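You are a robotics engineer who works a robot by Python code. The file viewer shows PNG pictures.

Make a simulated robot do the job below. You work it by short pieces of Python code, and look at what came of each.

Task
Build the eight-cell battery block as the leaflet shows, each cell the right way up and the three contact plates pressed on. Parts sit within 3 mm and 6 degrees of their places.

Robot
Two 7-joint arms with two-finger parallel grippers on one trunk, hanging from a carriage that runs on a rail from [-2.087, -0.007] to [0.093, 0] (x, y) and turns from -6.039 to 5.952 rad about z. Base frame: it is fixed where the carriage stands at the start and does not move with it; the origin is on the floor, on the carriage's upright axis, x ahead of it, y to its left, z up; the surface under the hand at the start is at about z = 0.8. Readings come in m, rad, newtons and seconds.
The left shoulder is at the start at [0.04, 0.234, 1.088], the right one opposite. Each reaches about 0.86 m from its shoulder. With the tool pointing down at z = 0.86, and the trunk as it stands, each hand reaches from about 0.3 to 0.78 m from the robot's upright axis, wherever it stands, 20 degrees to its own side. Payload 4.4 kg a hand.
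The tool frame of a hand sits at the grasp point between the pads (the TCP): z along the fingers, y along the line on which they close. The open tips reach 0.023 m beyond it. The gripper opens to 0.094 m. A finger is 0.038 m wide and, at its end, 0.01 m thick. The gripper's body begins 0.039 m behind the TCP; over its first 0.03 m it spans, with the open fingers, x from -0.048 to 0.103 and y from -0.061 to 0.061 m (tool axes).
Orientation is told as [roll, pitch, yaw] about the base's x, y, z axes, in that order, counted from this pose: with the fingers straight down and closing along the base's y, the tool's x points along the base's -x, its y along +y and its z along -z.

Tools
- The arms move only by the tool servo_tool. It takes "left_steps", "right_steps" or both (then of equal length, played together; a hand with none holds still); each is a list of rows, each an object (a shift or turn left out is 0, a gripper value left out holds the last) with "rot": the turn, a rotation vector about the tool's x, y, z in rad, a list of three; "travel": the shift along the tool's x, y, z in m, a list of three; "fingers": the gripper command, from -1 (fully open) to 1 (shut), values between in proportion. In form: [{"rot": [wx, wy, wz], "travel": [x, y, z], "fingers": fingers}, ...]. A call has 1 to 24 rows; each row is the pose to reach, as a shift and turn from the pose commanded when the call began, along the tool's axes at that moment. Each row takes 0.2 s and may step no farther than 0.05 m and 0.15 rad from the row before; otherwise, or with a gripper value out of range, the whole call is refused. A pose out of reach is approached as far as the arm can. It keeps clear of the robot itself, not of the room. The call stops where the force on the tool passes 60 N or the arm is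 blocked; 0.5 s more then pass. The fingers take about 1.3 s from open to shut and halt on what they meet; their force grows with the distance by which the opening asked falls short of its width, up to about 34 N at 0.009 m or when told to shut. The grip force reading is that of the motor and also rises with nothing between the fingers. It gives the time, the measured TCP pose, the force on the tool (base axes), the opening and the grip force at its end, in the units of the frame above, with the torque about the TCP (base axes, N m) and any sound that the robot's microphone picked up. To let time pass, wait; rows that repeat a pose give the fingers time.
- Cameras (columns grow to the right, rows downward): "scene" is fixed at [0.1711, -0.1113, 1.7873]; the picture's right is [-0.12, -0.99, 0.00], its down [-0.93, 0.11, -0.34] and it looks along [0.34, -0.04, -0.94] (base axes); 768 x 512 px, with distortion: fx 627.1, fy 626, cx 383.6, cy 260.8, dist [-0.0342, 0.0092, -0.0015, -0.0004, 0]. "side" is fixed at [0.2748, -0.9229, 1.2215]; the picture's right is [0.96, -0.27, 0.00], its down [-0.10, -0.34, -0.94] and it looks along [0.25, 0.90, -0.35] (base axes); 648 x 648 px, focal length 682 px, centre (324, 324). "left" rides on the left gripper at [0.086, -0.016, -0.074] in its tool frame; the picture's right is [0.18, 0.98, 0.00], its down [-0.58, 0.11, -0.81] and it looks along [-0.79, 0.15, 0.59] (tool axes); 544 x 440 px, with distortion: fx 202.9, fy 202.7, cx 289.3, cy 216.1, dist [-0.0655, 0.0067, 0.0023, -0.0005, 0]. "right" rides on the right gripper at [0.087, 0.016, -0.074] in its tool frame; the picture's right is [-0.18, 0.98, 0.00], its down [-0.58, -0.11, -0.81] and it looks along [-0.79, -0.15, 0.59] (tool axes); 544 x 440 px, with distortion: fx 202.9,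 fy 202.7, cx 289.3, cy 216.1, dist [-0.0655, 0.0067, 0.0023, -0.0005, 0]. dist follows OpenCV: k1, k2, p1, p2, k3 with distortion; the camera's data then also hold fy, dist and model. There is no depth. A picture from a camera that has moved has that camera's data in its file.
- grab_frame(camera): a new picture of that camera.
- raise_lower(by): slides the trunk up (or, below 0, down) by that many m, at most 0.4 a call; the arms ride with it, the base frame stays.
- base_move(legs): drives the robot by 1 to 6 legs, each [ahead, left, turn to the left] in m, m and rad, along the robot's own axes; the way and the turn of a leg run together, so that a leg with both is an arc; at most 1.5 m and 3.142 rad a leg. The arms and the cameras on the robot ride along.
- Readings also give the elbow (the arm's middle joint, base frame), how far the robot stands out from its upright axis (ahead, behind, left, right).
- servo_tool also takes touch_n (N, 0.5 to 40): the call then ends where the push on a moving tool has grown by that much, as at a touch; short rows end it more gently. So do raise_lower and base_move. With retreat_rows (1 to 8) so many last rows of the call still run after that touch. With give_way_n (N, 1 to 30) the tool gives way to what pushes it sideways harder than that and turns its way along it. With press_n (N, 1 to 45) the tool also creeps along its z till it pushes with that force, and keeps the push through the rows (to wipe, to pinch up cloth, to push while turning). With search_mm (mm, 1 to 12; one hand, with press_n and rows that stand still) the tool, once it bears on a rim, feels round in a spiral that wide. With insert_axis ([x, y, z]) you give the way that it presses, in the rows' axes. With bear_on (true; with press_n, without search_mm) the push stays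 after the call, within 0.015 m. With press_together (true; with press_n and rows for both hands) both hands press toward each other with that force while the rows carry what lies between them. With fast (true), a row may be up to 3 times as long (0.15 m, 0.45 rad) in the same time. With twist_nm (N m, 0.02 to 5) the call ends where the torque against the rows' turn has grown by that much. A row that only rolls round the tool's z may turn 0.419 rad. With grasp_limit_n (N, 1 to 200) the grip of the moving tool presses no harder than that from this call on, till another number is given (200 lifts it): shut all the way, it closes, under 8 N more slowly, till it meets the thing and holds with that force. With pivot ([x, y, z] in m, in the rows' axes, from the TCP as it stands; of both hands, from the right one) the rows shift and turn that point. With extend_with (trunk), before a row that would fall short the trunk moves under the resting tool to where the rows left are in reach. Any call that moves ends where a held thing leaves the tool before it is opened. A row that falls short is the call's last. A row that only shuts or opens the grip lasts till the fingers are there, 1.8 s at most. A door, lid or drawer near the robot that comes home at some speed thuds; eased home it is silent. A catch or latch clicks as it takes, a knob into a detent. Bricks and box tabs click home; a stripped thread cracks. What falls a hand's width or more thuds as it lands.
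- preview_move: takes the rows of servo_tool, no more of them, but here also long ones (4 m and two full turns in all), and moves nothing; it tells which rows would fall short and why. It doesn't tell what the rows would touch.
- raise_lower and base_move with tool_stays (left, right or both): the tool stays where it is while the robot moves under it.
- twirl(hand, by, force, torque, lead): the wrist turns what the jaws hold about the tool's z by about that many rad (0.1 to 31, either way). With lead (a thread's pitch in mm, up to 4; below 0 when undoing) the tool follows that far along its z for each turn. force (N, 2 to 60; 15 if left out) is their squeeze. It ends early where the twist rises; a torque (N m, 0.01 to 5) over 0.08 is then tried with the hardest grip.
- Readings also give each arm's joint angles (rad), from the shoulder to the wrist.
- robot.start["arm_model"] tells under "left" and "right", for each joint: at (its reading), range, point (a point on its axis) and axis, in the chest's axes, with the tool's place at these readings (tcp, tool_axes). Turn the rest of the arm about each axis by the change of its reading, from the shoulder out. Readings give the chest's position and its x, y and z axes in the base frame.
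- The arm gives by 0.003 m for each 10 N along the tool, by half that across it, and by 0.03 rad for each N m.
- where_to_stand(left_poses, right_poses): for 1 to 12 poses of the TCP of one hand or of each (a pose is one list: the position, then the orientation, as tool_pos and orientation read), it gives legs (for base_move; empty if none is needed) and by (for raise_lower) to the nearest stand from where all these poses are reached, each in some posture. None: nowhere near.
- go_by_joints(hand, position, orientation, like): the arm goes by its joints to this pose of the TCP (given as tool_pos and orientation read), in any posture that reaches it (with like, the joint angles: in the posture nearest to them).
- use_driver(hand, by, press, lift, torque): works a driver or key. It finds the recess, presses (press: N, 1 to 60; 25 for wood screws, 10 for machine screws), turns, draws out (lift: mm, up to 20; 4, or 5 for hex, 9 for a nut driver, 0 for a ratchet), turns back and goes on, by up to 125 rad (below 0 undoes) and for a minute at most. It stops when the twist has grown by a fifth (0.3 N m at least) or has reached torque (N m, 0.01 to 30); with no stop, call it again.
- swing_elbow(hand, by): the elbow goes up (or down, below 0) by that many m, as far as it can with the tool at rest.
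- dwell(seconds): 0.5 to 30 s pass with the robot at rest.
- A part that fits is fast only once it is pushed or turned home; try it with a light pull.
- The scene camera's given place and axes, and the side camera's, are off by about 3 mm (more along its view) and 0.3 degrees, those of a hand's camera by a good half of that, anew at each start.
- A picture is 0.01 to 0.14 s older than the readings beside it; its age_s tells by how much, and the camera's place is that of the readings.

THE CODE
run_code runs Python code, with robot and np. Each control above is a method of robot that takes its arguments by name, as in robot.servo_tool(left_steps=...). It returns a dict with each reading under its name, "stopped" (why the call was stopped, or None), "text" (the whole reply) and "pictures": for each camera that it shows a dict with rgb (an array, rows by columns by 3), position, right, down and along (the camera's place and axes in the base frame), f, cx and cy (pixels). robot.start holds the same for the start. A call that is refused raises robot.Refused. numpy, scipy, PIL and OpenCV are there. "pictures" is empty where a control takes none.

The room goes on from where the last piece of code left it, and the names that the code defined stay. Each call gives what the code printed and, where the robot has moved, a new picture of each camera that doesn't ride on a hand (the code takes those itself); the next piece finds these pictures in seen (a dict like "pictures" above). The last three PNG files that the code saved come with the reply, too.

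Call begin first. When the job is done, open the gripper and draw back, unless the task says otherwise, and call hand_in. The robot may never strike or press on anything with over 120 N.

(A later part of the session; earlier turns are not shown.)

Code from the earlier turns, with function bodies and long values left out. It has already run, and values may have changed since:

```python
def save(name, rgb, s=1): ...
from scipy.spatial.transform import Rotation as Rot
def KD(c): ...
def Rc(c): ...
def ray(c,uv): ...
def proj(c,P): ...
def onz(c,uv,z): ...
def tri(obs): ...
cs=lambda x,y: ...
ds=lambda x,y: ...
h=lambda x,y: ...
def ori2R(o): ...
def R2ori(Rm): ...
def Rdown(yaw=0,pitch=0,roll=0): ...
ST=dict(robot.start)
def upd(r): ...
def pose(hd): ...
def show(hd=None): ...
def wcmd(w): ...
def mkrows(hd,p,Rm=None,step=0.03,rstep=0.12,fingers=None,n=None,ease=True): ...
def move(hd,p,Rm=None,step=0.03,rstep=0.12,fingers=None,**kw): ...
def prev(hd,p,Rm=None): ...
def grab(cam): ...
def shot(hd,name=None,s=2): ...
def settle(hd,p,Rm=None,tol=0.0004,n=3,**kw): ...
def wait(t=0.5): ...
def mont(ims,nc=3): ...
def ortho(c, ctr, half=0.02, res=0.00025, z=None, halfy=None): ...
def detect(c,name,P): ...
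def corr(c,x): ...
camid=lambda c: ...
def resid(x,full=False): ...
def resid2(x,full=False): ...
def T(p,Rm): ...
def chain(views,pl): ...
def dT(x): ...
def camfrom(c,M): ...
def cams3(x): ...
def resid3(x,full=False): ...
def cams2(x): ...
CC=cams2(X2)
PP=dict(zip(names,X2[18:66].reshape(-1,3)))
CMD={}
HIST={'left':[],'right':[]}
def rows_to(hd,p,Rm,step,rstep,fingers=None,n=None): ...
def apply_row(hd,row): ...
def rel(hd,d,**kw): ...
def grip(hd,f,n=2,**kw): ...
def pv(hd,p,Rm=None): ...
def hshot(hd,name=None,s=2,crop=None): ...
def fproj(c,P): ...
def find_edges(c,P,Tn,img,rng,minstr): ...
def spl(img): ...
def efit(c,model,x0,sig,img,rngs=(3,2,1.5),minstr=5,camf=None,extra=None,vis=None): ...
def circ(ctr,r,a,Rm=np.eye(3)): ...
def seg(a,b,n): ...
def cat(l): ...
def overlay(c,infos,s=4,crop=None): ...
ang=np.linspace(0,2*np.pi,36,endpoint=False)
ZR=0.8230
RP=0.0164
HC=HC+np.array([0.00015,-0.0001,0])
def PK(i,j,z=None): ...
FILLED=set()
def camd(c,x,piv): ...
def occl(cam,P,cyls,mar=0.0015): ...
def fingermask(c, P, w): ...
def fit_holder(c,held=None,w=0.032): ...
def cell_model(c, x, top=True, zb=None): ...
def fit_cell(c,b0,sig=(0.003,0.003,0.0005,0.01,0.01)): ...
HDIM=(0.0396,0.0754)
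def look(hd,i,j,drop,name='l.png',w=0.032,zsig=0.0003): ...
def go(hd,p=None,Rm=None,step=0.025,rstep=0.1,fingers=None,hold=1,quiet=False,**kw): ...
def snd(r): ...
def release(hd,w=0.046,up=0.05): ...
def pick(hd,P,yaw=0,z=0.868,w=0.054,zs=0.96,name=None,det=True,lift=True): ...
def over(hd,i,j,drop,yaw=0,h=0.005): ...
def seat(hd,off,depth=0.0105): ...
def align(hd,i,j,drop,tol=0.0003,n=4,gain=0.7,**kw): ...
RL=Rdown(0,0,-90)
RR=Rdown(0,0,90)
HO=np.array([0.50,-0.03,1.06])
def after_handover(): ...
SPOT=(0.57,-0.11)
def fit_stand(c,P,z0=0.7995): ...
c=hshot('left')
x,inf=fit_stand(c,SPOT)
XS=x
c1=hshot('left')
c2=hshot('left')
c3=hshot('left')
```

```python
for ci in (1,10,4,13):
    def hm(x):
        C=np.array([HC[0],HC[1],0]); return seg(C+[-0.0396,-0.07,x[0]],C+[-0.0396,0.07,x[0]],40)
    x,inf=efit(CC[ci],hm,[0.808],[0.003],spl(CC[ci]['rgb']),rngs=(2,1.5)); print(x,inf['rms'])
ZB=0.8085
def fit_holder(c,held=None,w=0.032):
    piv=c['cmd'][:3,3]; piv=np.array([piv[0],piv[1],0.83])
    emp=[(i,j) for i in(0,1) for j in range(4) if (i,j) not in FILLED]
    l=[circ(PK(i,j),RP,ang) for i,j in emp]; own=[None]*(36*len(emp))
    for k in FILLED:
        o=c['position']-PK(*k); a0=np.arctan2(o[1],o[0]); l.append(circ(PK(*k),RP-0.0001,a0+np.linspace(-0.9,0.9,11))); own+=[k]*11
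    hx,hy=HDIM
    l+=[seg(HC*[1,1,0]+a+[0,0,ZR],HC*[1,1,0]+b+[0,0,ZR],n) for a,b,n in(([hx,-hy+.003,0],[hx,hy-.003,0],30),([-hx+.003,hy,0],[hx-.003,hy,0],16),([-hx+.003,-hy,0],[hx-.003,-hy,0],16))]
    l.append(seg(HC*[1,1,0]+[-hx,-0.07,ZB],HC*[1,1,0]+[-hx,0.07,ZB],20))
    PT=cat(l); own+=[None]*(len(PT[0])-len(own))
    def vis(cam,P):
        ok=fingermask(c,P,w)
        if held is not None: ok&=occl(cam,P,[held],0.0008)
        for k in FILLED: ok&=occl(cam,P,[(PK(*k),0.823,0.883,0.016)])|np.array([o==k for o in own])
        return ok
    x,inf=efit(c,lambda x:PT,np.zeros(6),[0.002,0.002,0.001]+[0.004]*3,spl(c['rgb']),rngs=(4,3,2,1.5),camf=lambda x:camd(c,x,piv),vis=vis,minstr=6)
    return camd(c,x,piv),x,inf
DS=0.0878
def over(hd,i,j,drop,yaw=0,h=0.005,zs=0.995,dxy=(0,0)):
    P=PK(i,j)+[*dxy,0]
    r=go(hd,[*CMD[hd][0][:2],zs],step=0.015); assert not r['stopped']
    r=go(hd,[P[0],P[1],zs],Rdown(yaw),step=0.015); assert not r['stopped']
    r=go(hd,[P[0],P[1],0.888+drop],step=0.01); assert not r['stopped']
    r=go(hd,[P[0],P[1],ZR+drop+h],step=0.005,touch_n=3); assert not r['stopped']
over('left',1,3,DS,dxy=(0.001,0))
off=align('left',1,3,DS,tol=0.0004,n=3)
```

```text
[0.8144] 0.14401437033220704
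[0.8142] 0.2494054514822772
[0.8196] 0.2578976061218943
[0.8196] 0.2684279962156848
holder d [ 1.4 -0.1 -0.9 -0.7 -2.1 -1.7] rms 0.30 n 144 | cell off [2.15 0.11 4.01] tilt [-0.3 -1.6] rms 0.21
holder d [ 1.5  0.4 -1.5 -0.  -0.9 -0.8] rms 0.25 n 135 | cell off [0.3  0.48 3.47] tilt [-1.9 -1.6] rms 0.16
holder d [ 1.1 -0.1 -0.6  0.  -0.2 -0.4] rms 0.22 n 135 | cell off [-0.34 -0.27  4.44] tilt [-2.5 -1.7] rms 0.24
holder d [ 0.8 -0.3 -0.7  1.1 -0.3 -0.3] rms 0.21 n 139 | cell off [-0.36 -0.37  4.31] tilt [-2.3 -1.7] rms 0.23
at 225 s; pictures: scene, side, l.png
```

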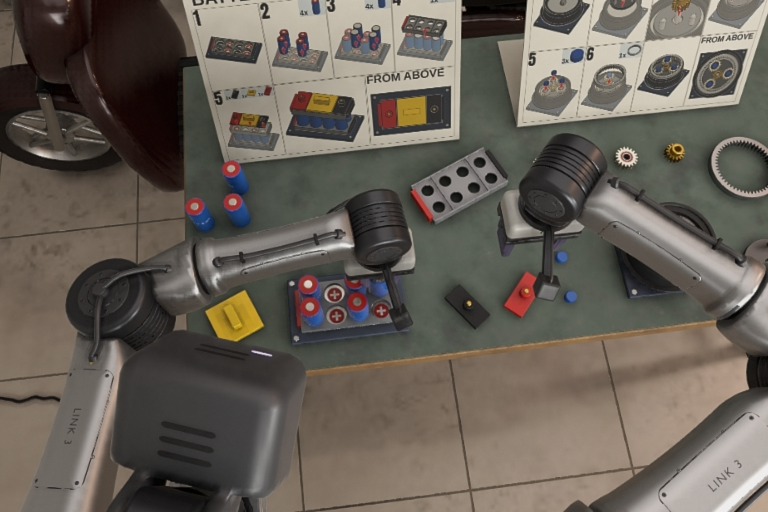

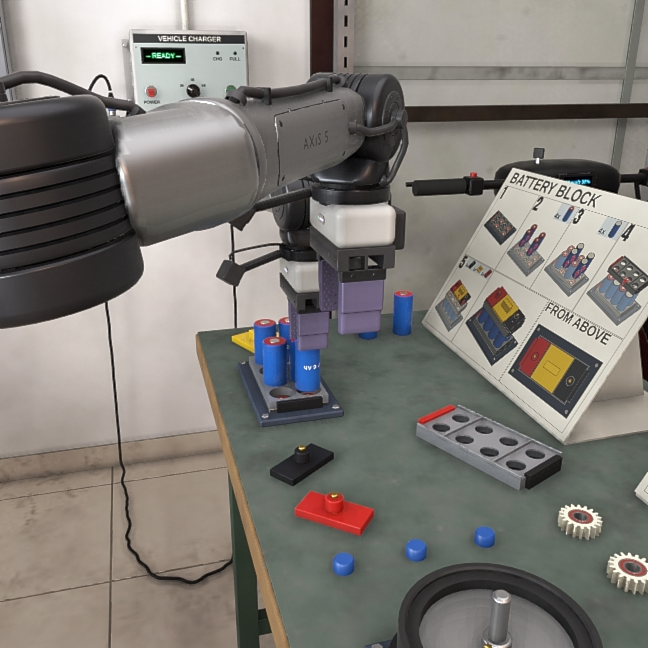

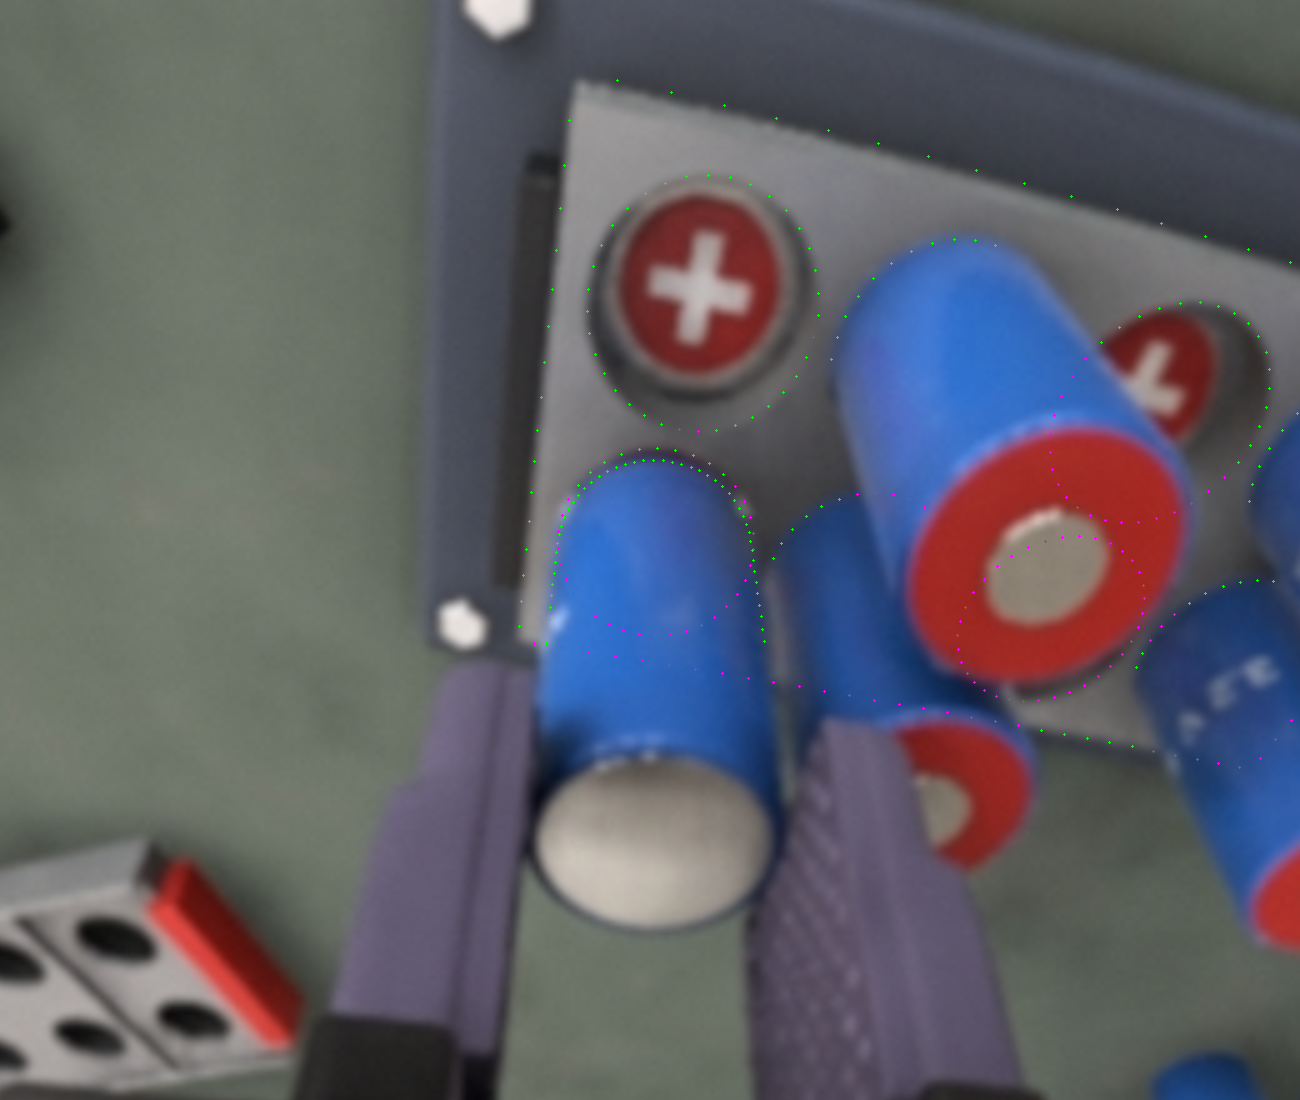

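```python
def fit_holder(c,held=None,w=0.032):
    piv=c['cmd'][:3,3]; piv=np.array([piv[0],piv[1],0.83])
    emp=[(i,j) for i in(0,1) for j in range(4) if (i,j) not in FILLED]
    l=[circ(PK(i,j),RP,ang) for i,j in emp]; own=[None]*(36*len(emp))
    for k in FILLED:
        o=c['position']-PK(*k); a0=np.arctan2(o[1],o[0]); l.append(circ(PK(*k),RP-0.0001,a0+np.linspace(-0.9,0.9,11))); own+=[k]*11
    hx,hy=HDIM
    l+=[seg(HC*[1,1,0]+a+[0,0,ZR],HC*[1,1,0]+b+[0,0,ZR],n) for a,b,n in(([hx,-hy+.003,0],[hx,hy-.003,0],30),([-hx+.003,hy,0],[hx-.003,hy,0],16),([-hx+.003,-hy,0],[hx-.003,-hy,0],16))]
    PT=cat(l); own+=[None]*(len(PT[0])-len(own))
    def vis(cam,P):
        ok=fingermask(c,P,w)
        if held is not None: ok&=occl(cam,P,[held],0.0008)
        for k in FILLED: ok&=occl(cam,P,[(PK(*k),0.823,0.883,0.016)])|np.array([o==k for o in own])
        return ok
    x,inf=efit(c,lambda x:PT,np.zeros(6),[0.002,0.002,0.001]+[0.004]*3,spl(c['rgb']),rngs=(4,3,2,1.5),camf=lambda x:camd(c,x,piv),vis=vis,minstr=6)
    return camd(c,x,piv),x,inf
off=align('left',1,3,DS,tol=0.0004,n=2)
if np.linalg.norm(off[:2])<0.0007:
    z0=CMD['left'][0][2]
    r=rel('left',[0,0,-0.012],step=0.001,touch_n=2.5); show('left'); print('in by',(z0-CMD['left'][0][2]-off[2])*1000)
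    off,x,c=look('left',1,3,DS)
```

```text
holder d [ 0.8 -0.3 -0.7  1.7 -2.7 -0.1] rms 0.17 n 115 | cell off [-0.36 -0.37  4.34] tilt [-1.7 -1.9] rms 0.24
holder d [ 0.5 -0.6 -0.7  1.1 -3.1 -0.7] rms 0.22 n 117 | cell off [-0.37 -0.35  4.35] tilt [-1.6 -1.8] rms 0.26
holder d [ 1.2 -0.8 -0.8  2.1 -2.7 -1.2] rms 0.19 n 119 | cell off [ 0.44 -0.35  4.22] tilt [-0.1 -1.2] rms 0.25
STOPPED: stopped in row 11 (left hand): the force on the tool changed by as much as was asked; the 
left p [ 0.4717 -0.1374  0.9063] o [ 0.34 -0.06  0.06] F [-0.2, 0.4, 0.5] T [0.02, -0.03, 0.01] w 0.0309 gf 33.6 q [ 1.39 -0.06 -1.48  1.42  1.37 -1.65  1.46] el [0.407 0.18  1.05 ] stop stopped in row 11 (left hand): the force on the tool changed by as much as was asked; the commanded pose now lies on the row's line, as far along as the tool got t 230.1
in by 5.2838897524660755
holder d [ 0.9 -0.7  1.1  1.8 -2.4 -0.4] rms 0.20 n 104 | cell off [ 1.07 -0.05 -3.21] tilt [-2.3 -0.9] rms 0.23
at 230 s; pictures: scene, side, l.png
```

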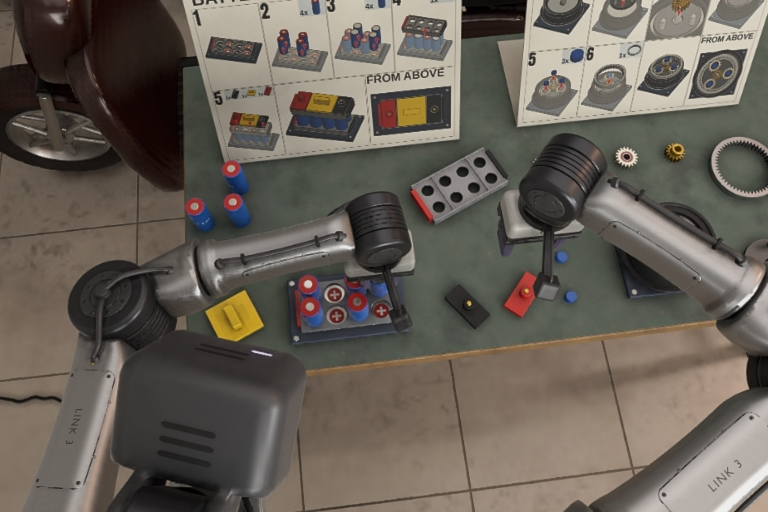

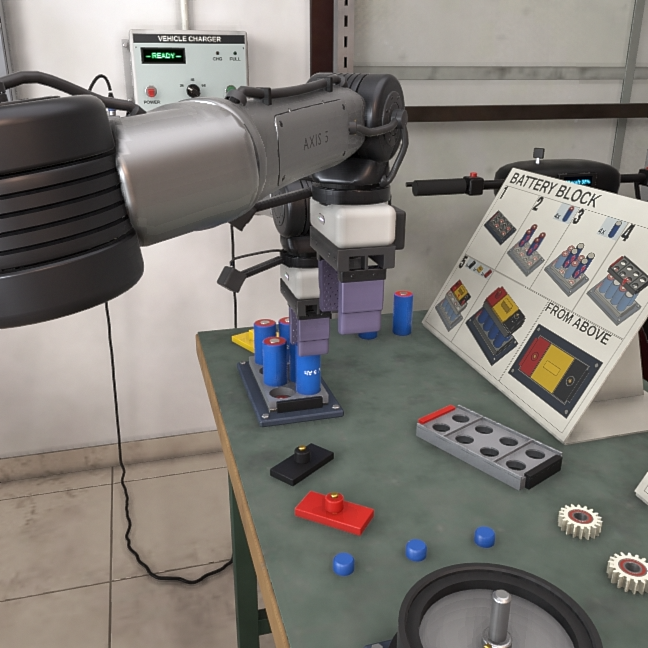

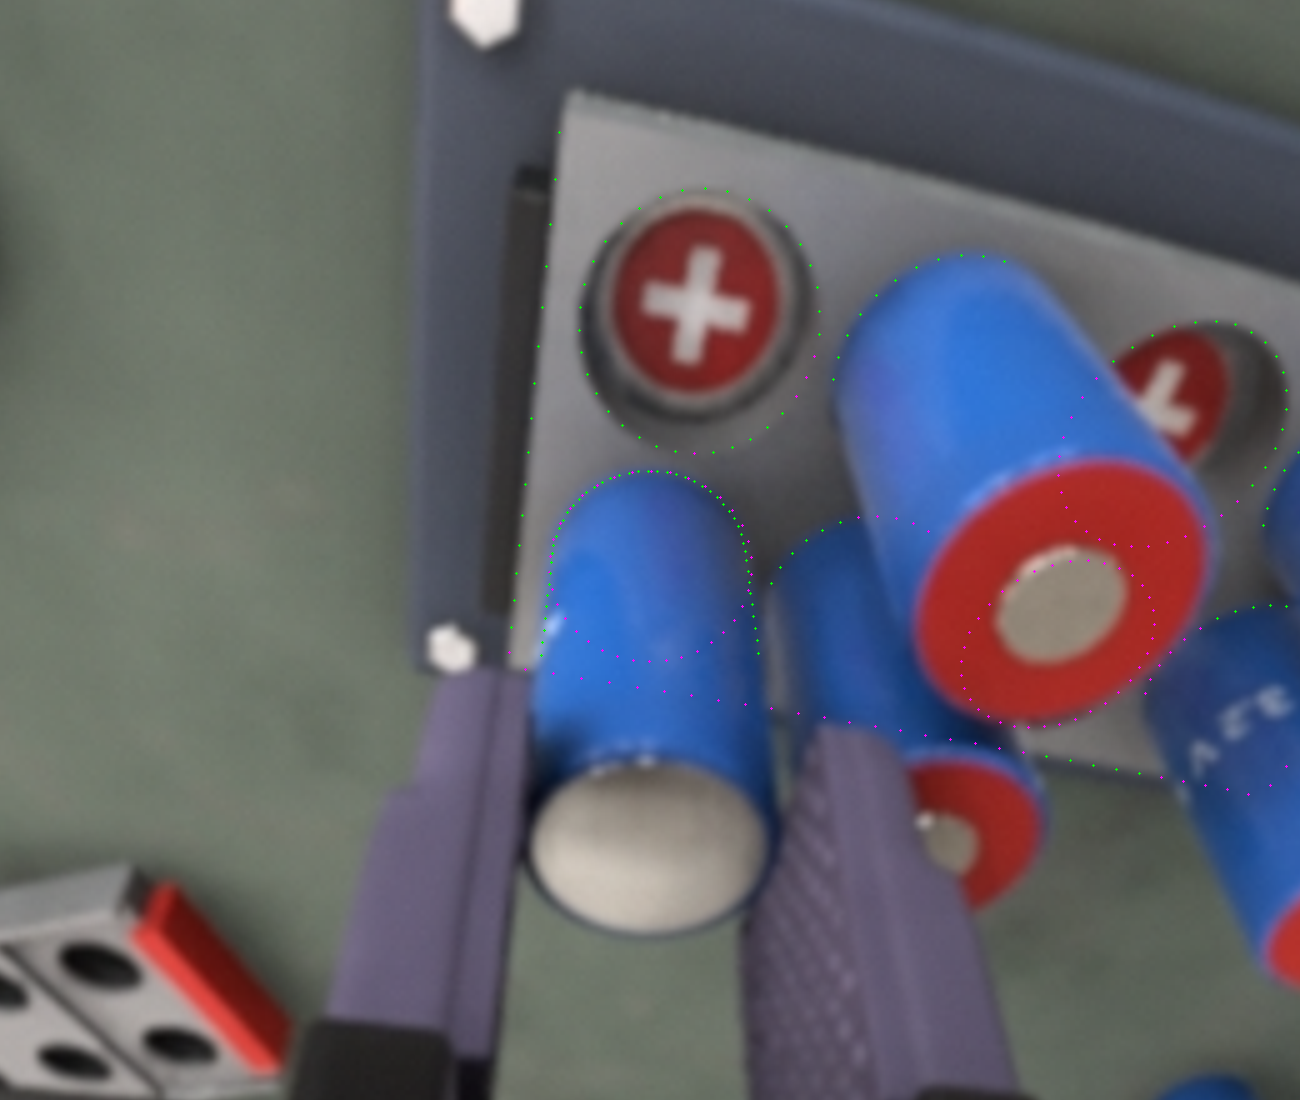

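```python
def let_in(hd,i,j):
    rel(hd,[0,0,0.0006]); c0=hshot(hd)
    r=grip(hd,wcmd(0.036),3); snd(r); r=wait(0.5); snd(r); c1=hshot(hd); show(hd)
    rel(hd,[0,0,0.012],step=0.004); c2=hshot(hd)
    save('l.png',np.hstack([x['rgb'][40:260,200:400] for x in (c0,c1,c2)]),2.6)
def tamp(hd,i,j,f=8):
    grip(hd,wcmd(0.004),2)
    P=CMD[hd][0].copy()
    go(hd,[P[0],P[1],0.917],step=0.004,touch_n=3)
    r=go(hd,[P[0],P[1],0.900],step=0.001,touch_n=f,quiet=True); snd(r); show(hd)
    z=CMD[hd][0][2]; print('top touched at',z)
    rel(hd,[0,0,0.012],step=0.004); go(hd,[P[0],P[1],0.97]); return z
let_in('left',1,3)
```

```text
left p [ 0.473  -0.1386  0.9073] o [ 0.23 -0.06  0.06] F [0.7, -0.1, -0.4] T [-0.02, 0.0, -0.02] w 0.036 gf 0.0 q [ 1.39 -0.06 -1.48  1.42  1.37 -1.65  1.46] el [0.407 0.182 1.05 ] stop None t 232.6
at 234 s; pictures: scene, side, l.png
```

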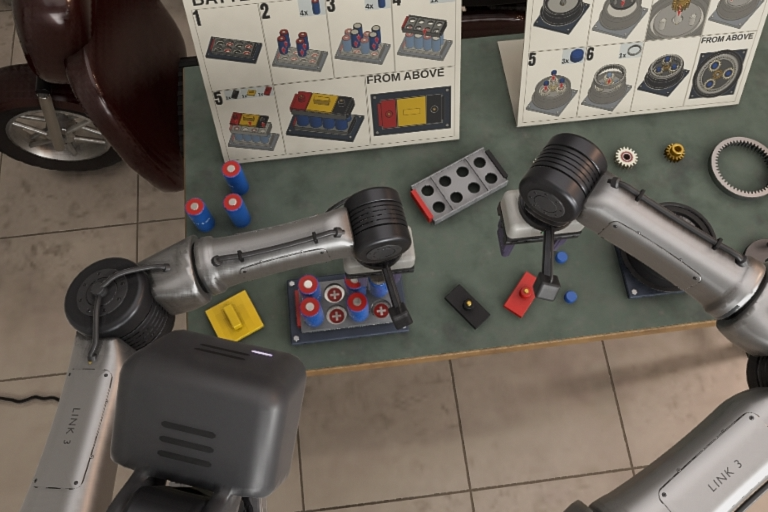

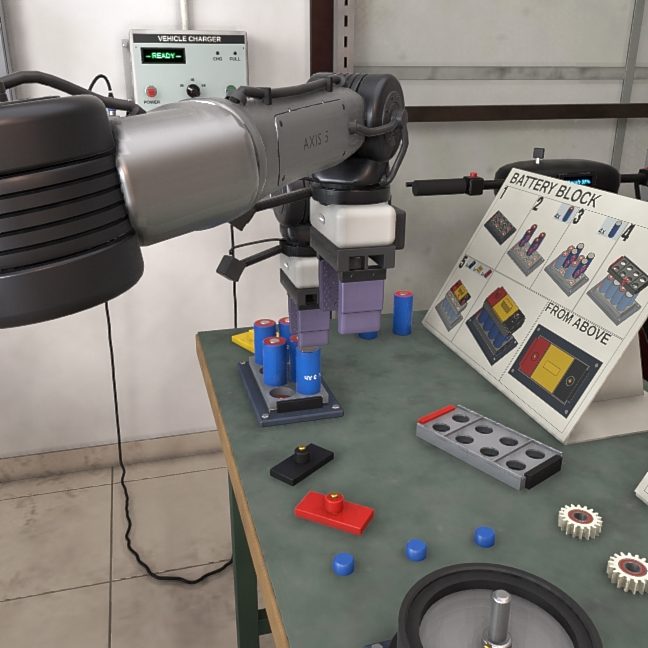

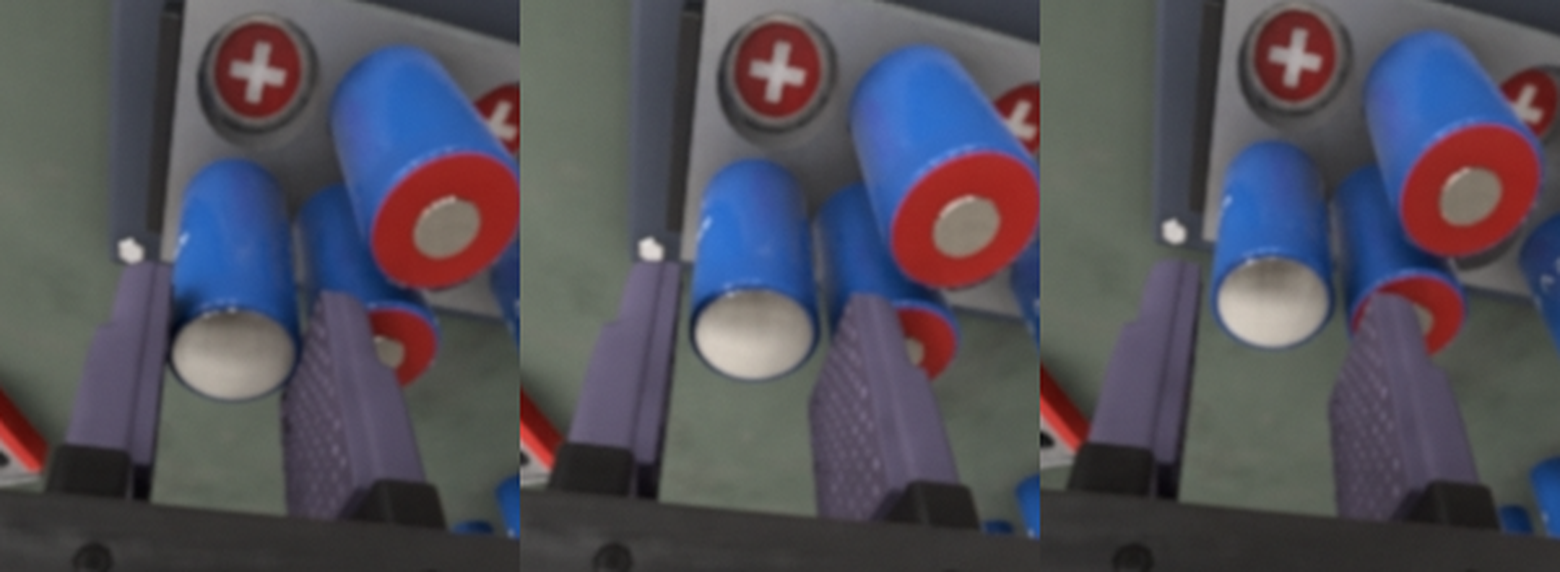

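```python
tamp('left',1,3); FILLED.add((1,3))
def to_handover():
    go('left',[0.50,0.10,1.03]); go('left',[0.50,0.06,1.06],Rdown(0,0,-45)); r=go('left',HO+[0,0.0345,0],RL); assert not r['stopped']
    go('right',[0.46,-0.28,1.06],Rdown(0,0,45),fingers=wcmd(0.056)); r=go('right',HO+[0,-0.0345-0.06,0],RR); assert not r['stopped']
    wait(); c0=hshot('right')
    r=go('right',HO+[-0.0005,-0.0345+0.002,-0.0005],step=0.01,touch_n=5); assert not r['stopped']
    c1=hshot('right')
    grip('right',wcmd(0.037),2); grip('right',1,2); show()
    c2=hshot('right')
    save('r.png',np.hstack([x['rgb'][20:280,180:400] for x in (c0,c1,c2)]),2)
pick('left',PP['F'],w=0.046)
to_handover()
```

```text
left p [ 0.471  -0.1378  0.9066] o [ 0.23 -0.06  0.06] F [-0.2, -1.1, -0.2] T [0.0, -0.03, 0.01] w 0.0041 gf 0.0 q [ 1.38 -0.06 -1.47  1.42  1.36 -1.66  1.46] el [0.405 0.181 1.051] stop stopped in row 16 (left hand): the force on the tool changed by as much as was asked; the commanded pose now lies on the row's line, as far along as the tool got t 239.1
top touched at 0.9066
seen off [-1.3  0.3  0. ]
left p [0.629  0.0821 0.8696] o [ 0.06 -0.17 -0.11] F [0.7, 0.0, 0.4] T [0.01, -0.04, 0.01] w 0.0309 gf 34.0 q [ 1.34  0.3  -1.42  1.19  1.34 -1.56  0.88] el [0.399 0.312 1.042] stop None t 249.0
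left p [0.5002 0.0037 1.0612] o [-89.55  -0.23   0.  ] F [0.8, 0.0, -3.1] T [0.27, -0.05, -0.01] w 0.0309 gf 33.8 q [ 0.84  0.47 -0.72  1.86  1.93 -0.81  0.81] el [0.313 0.383 0.909] stop None t 267.5
right p [ 0.4995 -0.063   1.0603] o [90.13  0.11  0.06] F [0.4, 0.2, 1.7] T [-0.06, 0.01, -0.01] w 0.0313 gf 34.1 q [ 1.05  0.76 -1.03  1.88  2.47 -0.63  0.44] el [ 0.299 -0.471  0.983] stop None t 267.5
at 268 s; pictures: scene, side, r.png
```

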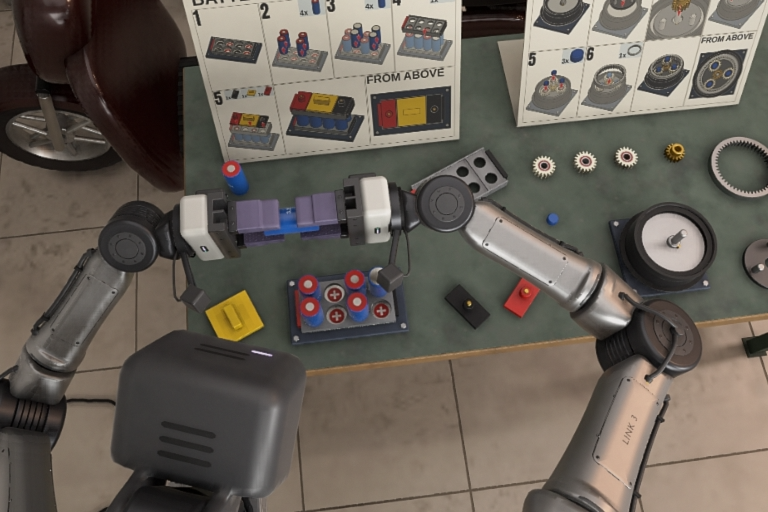

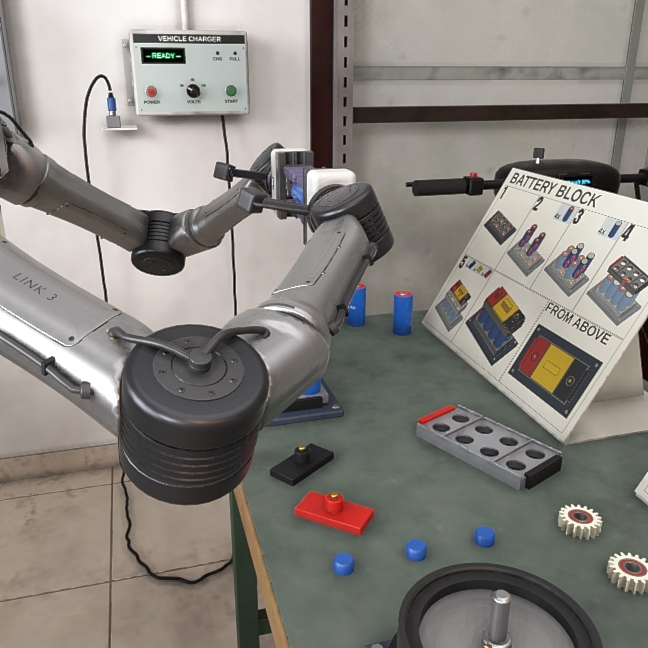

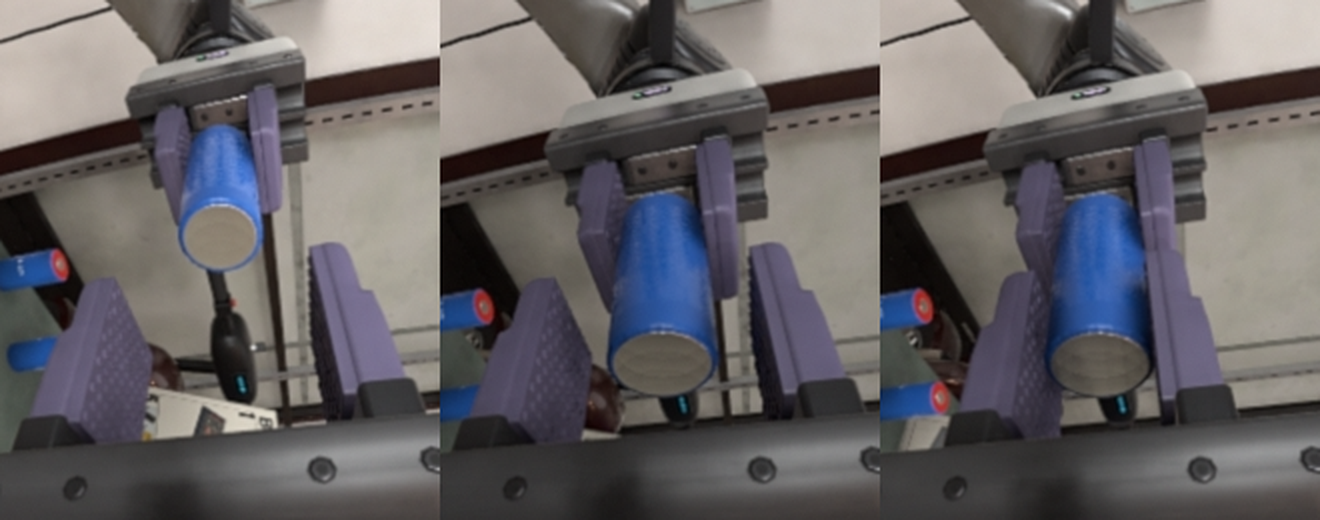

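```python
def stand_and_retake():
    after_handover()
    assert ST['stopped'] and CMD['right'][0][2]<0.876
    grip('right',wcmd(0.037),2); wait(0.5); grip('right',wcmd(0.054),2)
    rel('right',[0,0,0.05],step=0.0125); go('right',[*SPOT,0.99]); go('right',[0.46,-0.34,1.02])
    go('left',[SPOT[0]-0.002,SPOT[1],0.97],Rdown(0),fingers=wcmd(0.046)); go('left',[SPOT[0]-0.002,SPOT[1],0.903],step=0.02); wait()
    c=hshot('left'); x,inf=fit_stand(c,[SPOT[0]-0.002,SPOT[1]]); print(x,inf['rms']); assert inf['rms']<0.4
    go('left',[x[0]+0.0005,x[1],0.900]); r=go('left',[x[0]+0.0005,x[1],0.887],step=0.003,touch_n=3); assert not r['stopped']
    c1=hshot('left')
    grip('left',wcmd(0.035),2); grip('left',1,2); show('left'); c2=hshot('left')
    rel('left',[0,0,0.004],step=0.002); wait(0.6); show('left'); c3=hshot('left')
    save('l.png',np.hstack([x['rgb'][60:240,220:360] for x in (c1,c2,c3)]),3)
stand_and_retake()
```

```text
left p [0.5011 0.073  1.0629] o [-89.55  -0.23   0.  ] F [0.7, 0.1, -0.4] T [0.01, 0.0, 0.04] w 0.0543 gf 0.1 q [ 0.78  0.58 -0.6   1.88  2.06 -0.91  0.74] el [0.288 0.423 0.908] stop None t 269.9
right p [ 0.4995 -0.0627  1.0596] o [90.01  0.11  0.06] F [-0.4, 0.3, 0.7] T [-0.04, -0.02, -0.01] w 0.0313 gf 34.1 q [ 1.05  0.76 -1.03  1.88  2.47 -0.63  0.44] el [ 0.298 -0.473  0.988] stop None t 269.9
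right p [ 0.5699 -0.1097  0.9801] o [ 0.06 -0.17 -0.11] F [0.4, 0.1, 0.1] T [-0.04, -0.03, 0.03] w 0.0313 gf 33.7 q [ 1.74  0.47 -1.76  1.55  1.73 -1.46  1.06] el [ 0.387 -0.377  1.17 ] stop None t 278.7
STOPPED: stopped in row 11 (right hand): the force on the tool changed by as much as was asked; the
right p [ 0.5697 -0.1099  0.8674] o [ 0.06 -0.17 -0.11] F [0.1, -0.2, 0.6] T [-0.04, 0.04, 0.01] w 0.0313 gf 34.3 q [ 1.57  0.45 -1.82  1.52  1.58 -1.32  1.07] el [ 0.391 -0.366  1.112] stop stopped in row 11 (right hand): the force on the tool changed by as much as was asked; the commanded pose now lies on the row's line, as far along as the tool got t 283.5
[ 0.5684 -0.1094  0.7993] 0.2039800873383616
left p [ 0.57   -0.1092  0.8894] o [ 0.23 -0.46  0.06] F [-0.2, -0.4, 0.1] T [0.0, -0.01, 0.02] w 0.0309 gf 34.1 q [ 1.43 -0.08 -1.52  1.07  1.41 -1.55  1.15] el [0.408 0.174 1.06 ] stop None t 301.2
left p [ 0.5691 -0.1103  0.8933] o [ 0.11 -0.34  0.06] F [0.0, -1.0, -1.1] T [-0.01, 0.01, -0.01] w 0.0309 gf 34.1 q [ 1.43 -0.08 -1.52  1.07  1.41 -1.56  1.15] el [0.406 0.174 1.063] stop None t 302.5
at 303 s; pictures: scene, side, l.png
```

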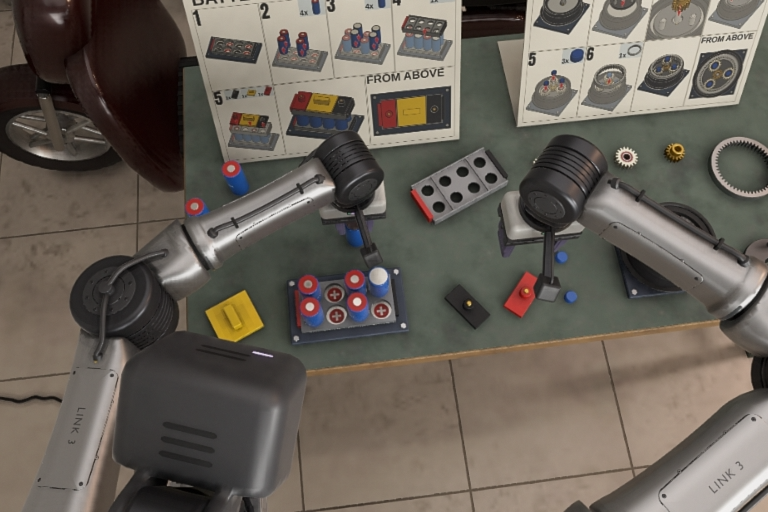

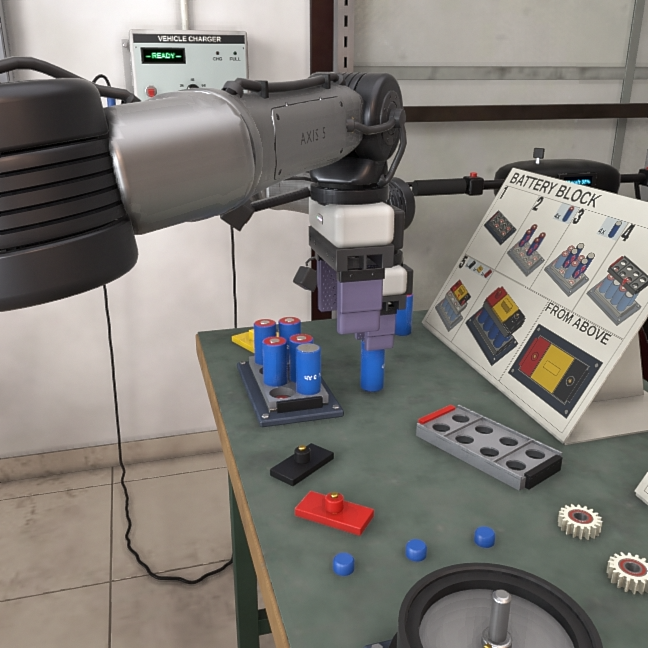

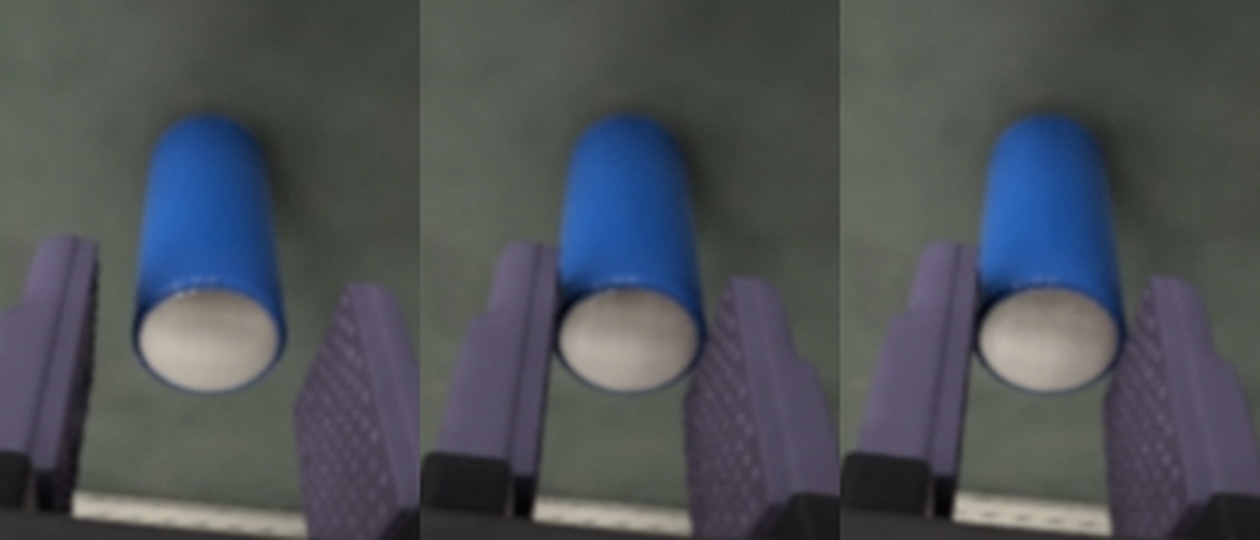

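```python
def inhand(c,drop0=0.088,name=None):
    # cell in the commanded tool frame, axis taken as upright
    f=c['rgb'].astype(float); p=c['cmd'][:3,3]
    img=spl(np.stack([f[...,2]-f[...,0],0.6*(f[...,0]-f[...,1]),0.5*f[...,1]],-1))
    def mod(x):
        Pp,Tn=cell_model(c,np.r_[x[:3],0,0],top=False); idx=np.r_[0:31,31:42,51:62]
        return cat([(Pp[idx],Tn[idx]),circ(np.array(x[:3])+[0,0,0.0700],0.0143,ang)])
    x,inf=efit(c,mod,p+[0,0,-drop0],(0.003,0.003,0.003),img,rngs=(5,3,2,1.5),minstr=5)
    if name: save(name,overlay(c,[inf],5,(60,240,220,360)))
    return (x-p),inf['rms']
print('first',inhand(c3,name='a.png'))
cn=hshot('left'); print('now',inhand(cn,name='b.png'))
print(np.round(np.array(HIST['left'][-14:])*1000,1))
```

```text
first (array([ 0.0003,  0.0002, -0.0889]), np.float64(0.19056626529565013))
now (array([ 0.0006, -0.0001, -0.092 ]), np.float64(0.2730517865231784))
[[ 1.3 -0.8  1.9  1.  -2.  -2. ]
 [ 1.4  0.9  2.   1.  -2.  -2. ]
 [-0.9 -0.2 -1.7  1.  -2.  -2. ]
 [ 0.1 -0.6  0.4  1.  -2.  -1. ]
 [-0.2 -0.7  1.4  5.4 -6.   2. ]
 [ 0.5 -0.4  0.5  7.8 -6.   0. ]
 [ 1.1 -1.5  2.9  7.8 -4.   0. ]
 [ 0.2 -1.8  1.1  3.4 -2.   2. ]
 [-0.2 -0.9  2.8  5.  -6.   0. ]
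 [-1.1  0.5 -0.3  4.  -6.   0. ]
 [ 1.  -0.1  1.5  4.  -6.   0. ]
 [ 0.2  0.6  3.8  4.  -6.   0. ]
 [ 1.   0.2  2.4  4.  -6.   0. ]
 [ 0.3 -1.   2.3  4.  -8.   1. ]]
at 303 s; pictures: a.png, b.png
```

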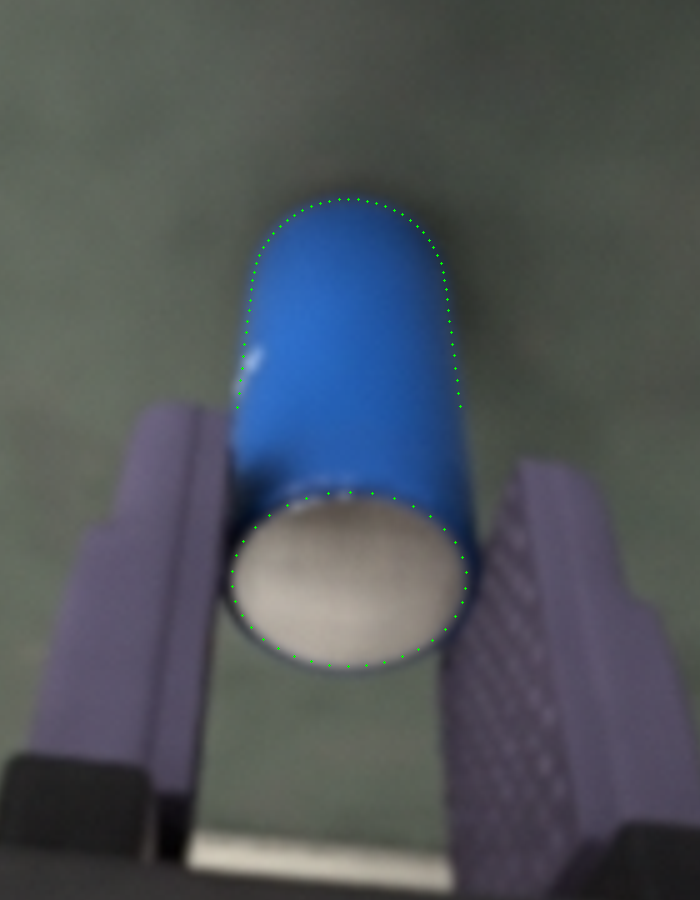

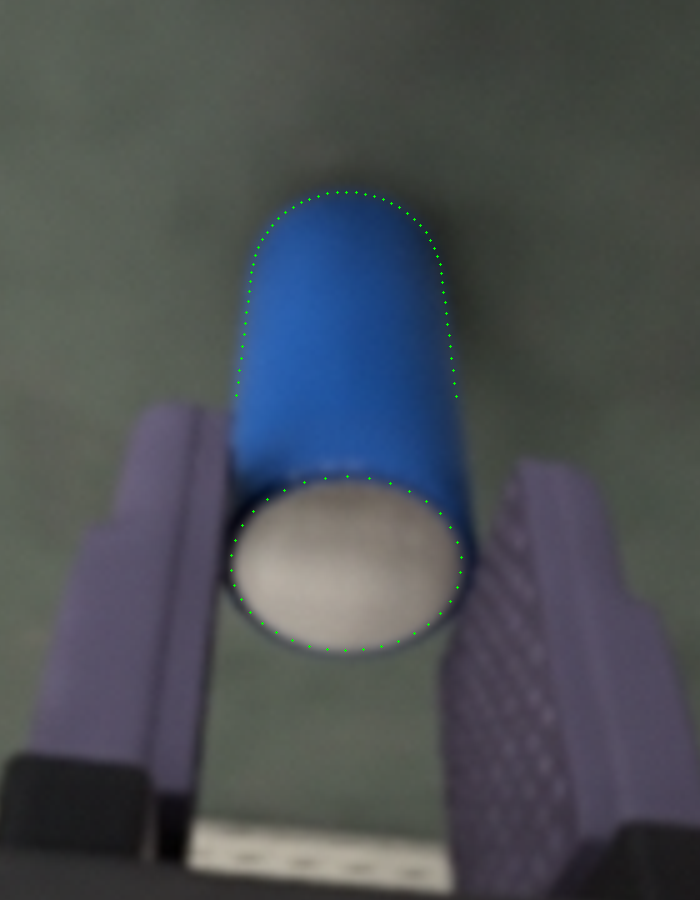

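```python
def sync(hd,n=6):
    e=np.mean(HIST[hd][-n:],0); HIST[hd].clear()
    CMD[hd]=[CMD[hd][0]+e[:3],Rot.from_rotvec(e[3:]).as_matrix()@CMD[hd][1]]; print('sync',hd,np.round(e*1000,1))
sync('left',7)
rel('left',[0,0,-0.007],step=0.001,touch_n=2.5); show('left')
def shallow_grip():
    grip('left',wcmd(0.042),2); go('left',None,Rdown(0))
    for k in range(3):
        wait(0.5); v,rms=inhand(hshot('left')); print('in hand',np.round(v*1000,1),rms)
        if abs(v[2]+0.0892)<0.0007 and abs(v[1])<0.0008: break
        assert abs(v[2]+0.0892)<0.005 and rms<0.5
        rel('left',[v[0],v[1],v[2]+0.0892],step=0.002,touch_n=3)
    grip('left',wcmd(0.035),2); grip('left',1,2); show('left')
    rel('left',[0,0,0.004],step=0.002); wait(0.6)
    v,rms=inhand(hshot('left'),name='a.png'); print('held',np.round(v*1000,1),rms)
    return -v[2]-0.0011
DS=shallow_grip(); print(DS)
```

```text
sync left [ 0.2 -0.4  1.9  4.1 -5.7  0.4]
STOPPED: stopped in row 7 (left hand): the force on the tool changed by as much as was asked; the c
left p [ 0.5691 -0.1093  0.8895] o [ 0.23 -0.4   0.  ] F [-0.3, -0.9, -0.3] T [0.03, 0.01, 0.01] w 0.0309 gf 34.4 q [ 1.42 -0.08 -1.52  1.07  1.4  -1.56  1.15] el [0.406 0.173 1.063] stop stopped in row 7 (left hand): the force on the tool changed by as much as was asked; the commanded pose now lies on the row's line, as far along as the tool got t 304.3
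in hand [  0.5   0.7 -92.8] 0.16165005047694803
in hand [  0.6   0.5 -89.2] 0.16115912974929403
left p [ 0.5697 -0.1086  0.8864] o [-0.06  0.   -0.11] F [-0.4, -0.5, 0.4] T [0.03, -0.03, -0.03] w 0.0309 gf 33.9 q [ 1.42 -0.08 -1.52  1.07  1.4  -1.55  1.14] el [0.406 0.174 1.061] stop None t 310.1
held [ -0.   -0.2 -88.6] 0.46375049883290526
0.08751054592934547
at 312 s; pictures: scene, side, a.png
```

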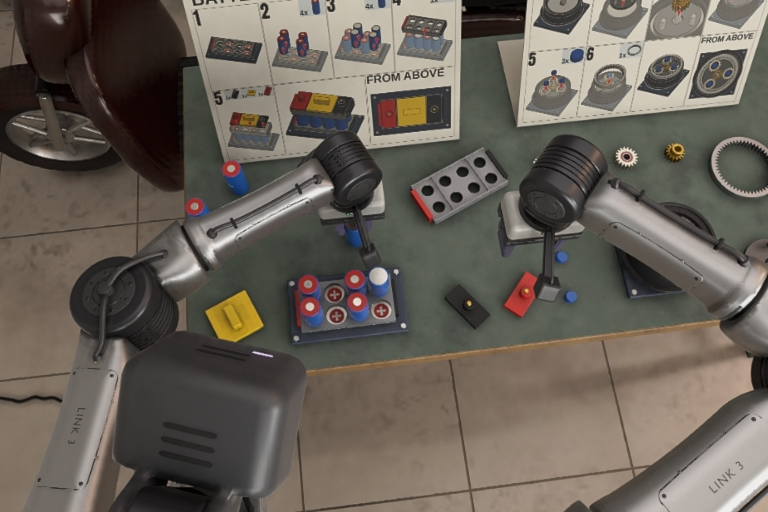

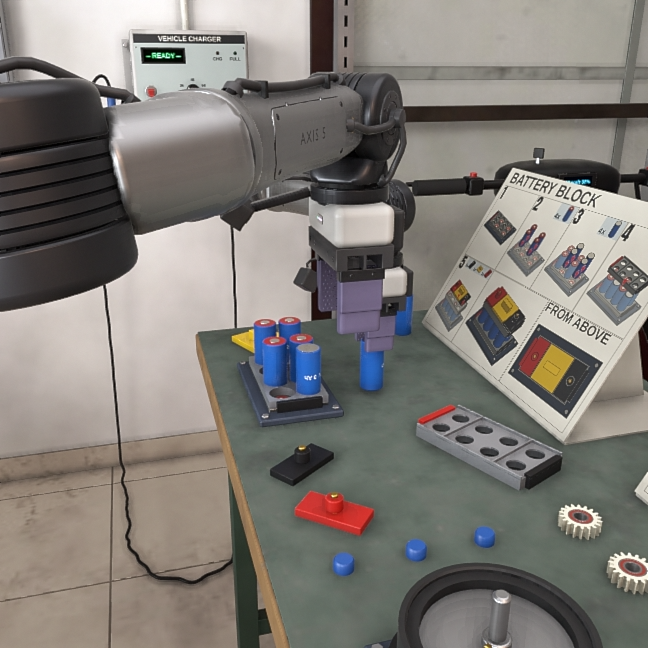

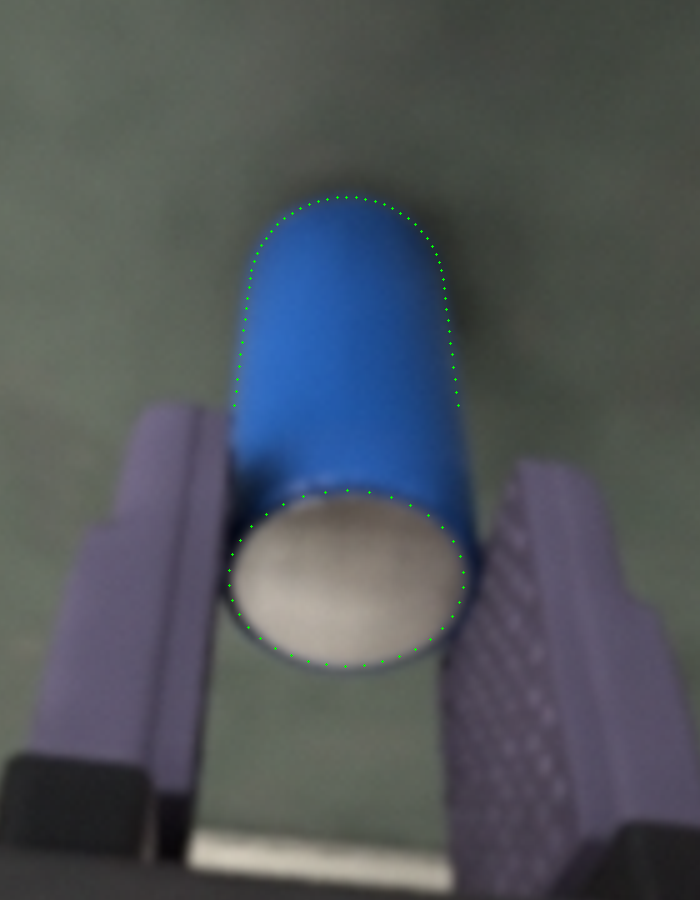

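```python
DS=0.0877
over('left',1,1,DS,dxy=(0.0,0.0))
off=align('left',1,1,DS,tol=0.0004,n=3)
```

```text
holder d [ 0.5 -0.2  0.5 -0.   1.4  0.1] rms 0.36 n 104 | cell off [ 0.51 -0.16  5.35] tilt [-3.5 -0.9] rms 0.42
holder d [ 1.  -0.3  0.6 -0.1  2.6 -1.2] rms 0.39 n 106 | cell off [ 0.62 -0.32  5.4 ] tilt [-2.9 -0.6] rms 0.29
holder d [ 1.4 -0.6  0.5 -0.3  3.1 -0.8] rms 0.36 n 104 | cell off [ 0.59 -0.37  5.34] tilt [-4.1 -1.1] rms 0.39
holder d [ 0.9  0.4  0.  -0.1  1.8 -1.1] rms 0.33 n 106 | cell off [-0.19  0.92  4.83] tilt [0.4 1.1] rms 0.28
at 323 s; pictures: scene, side, l.png
```

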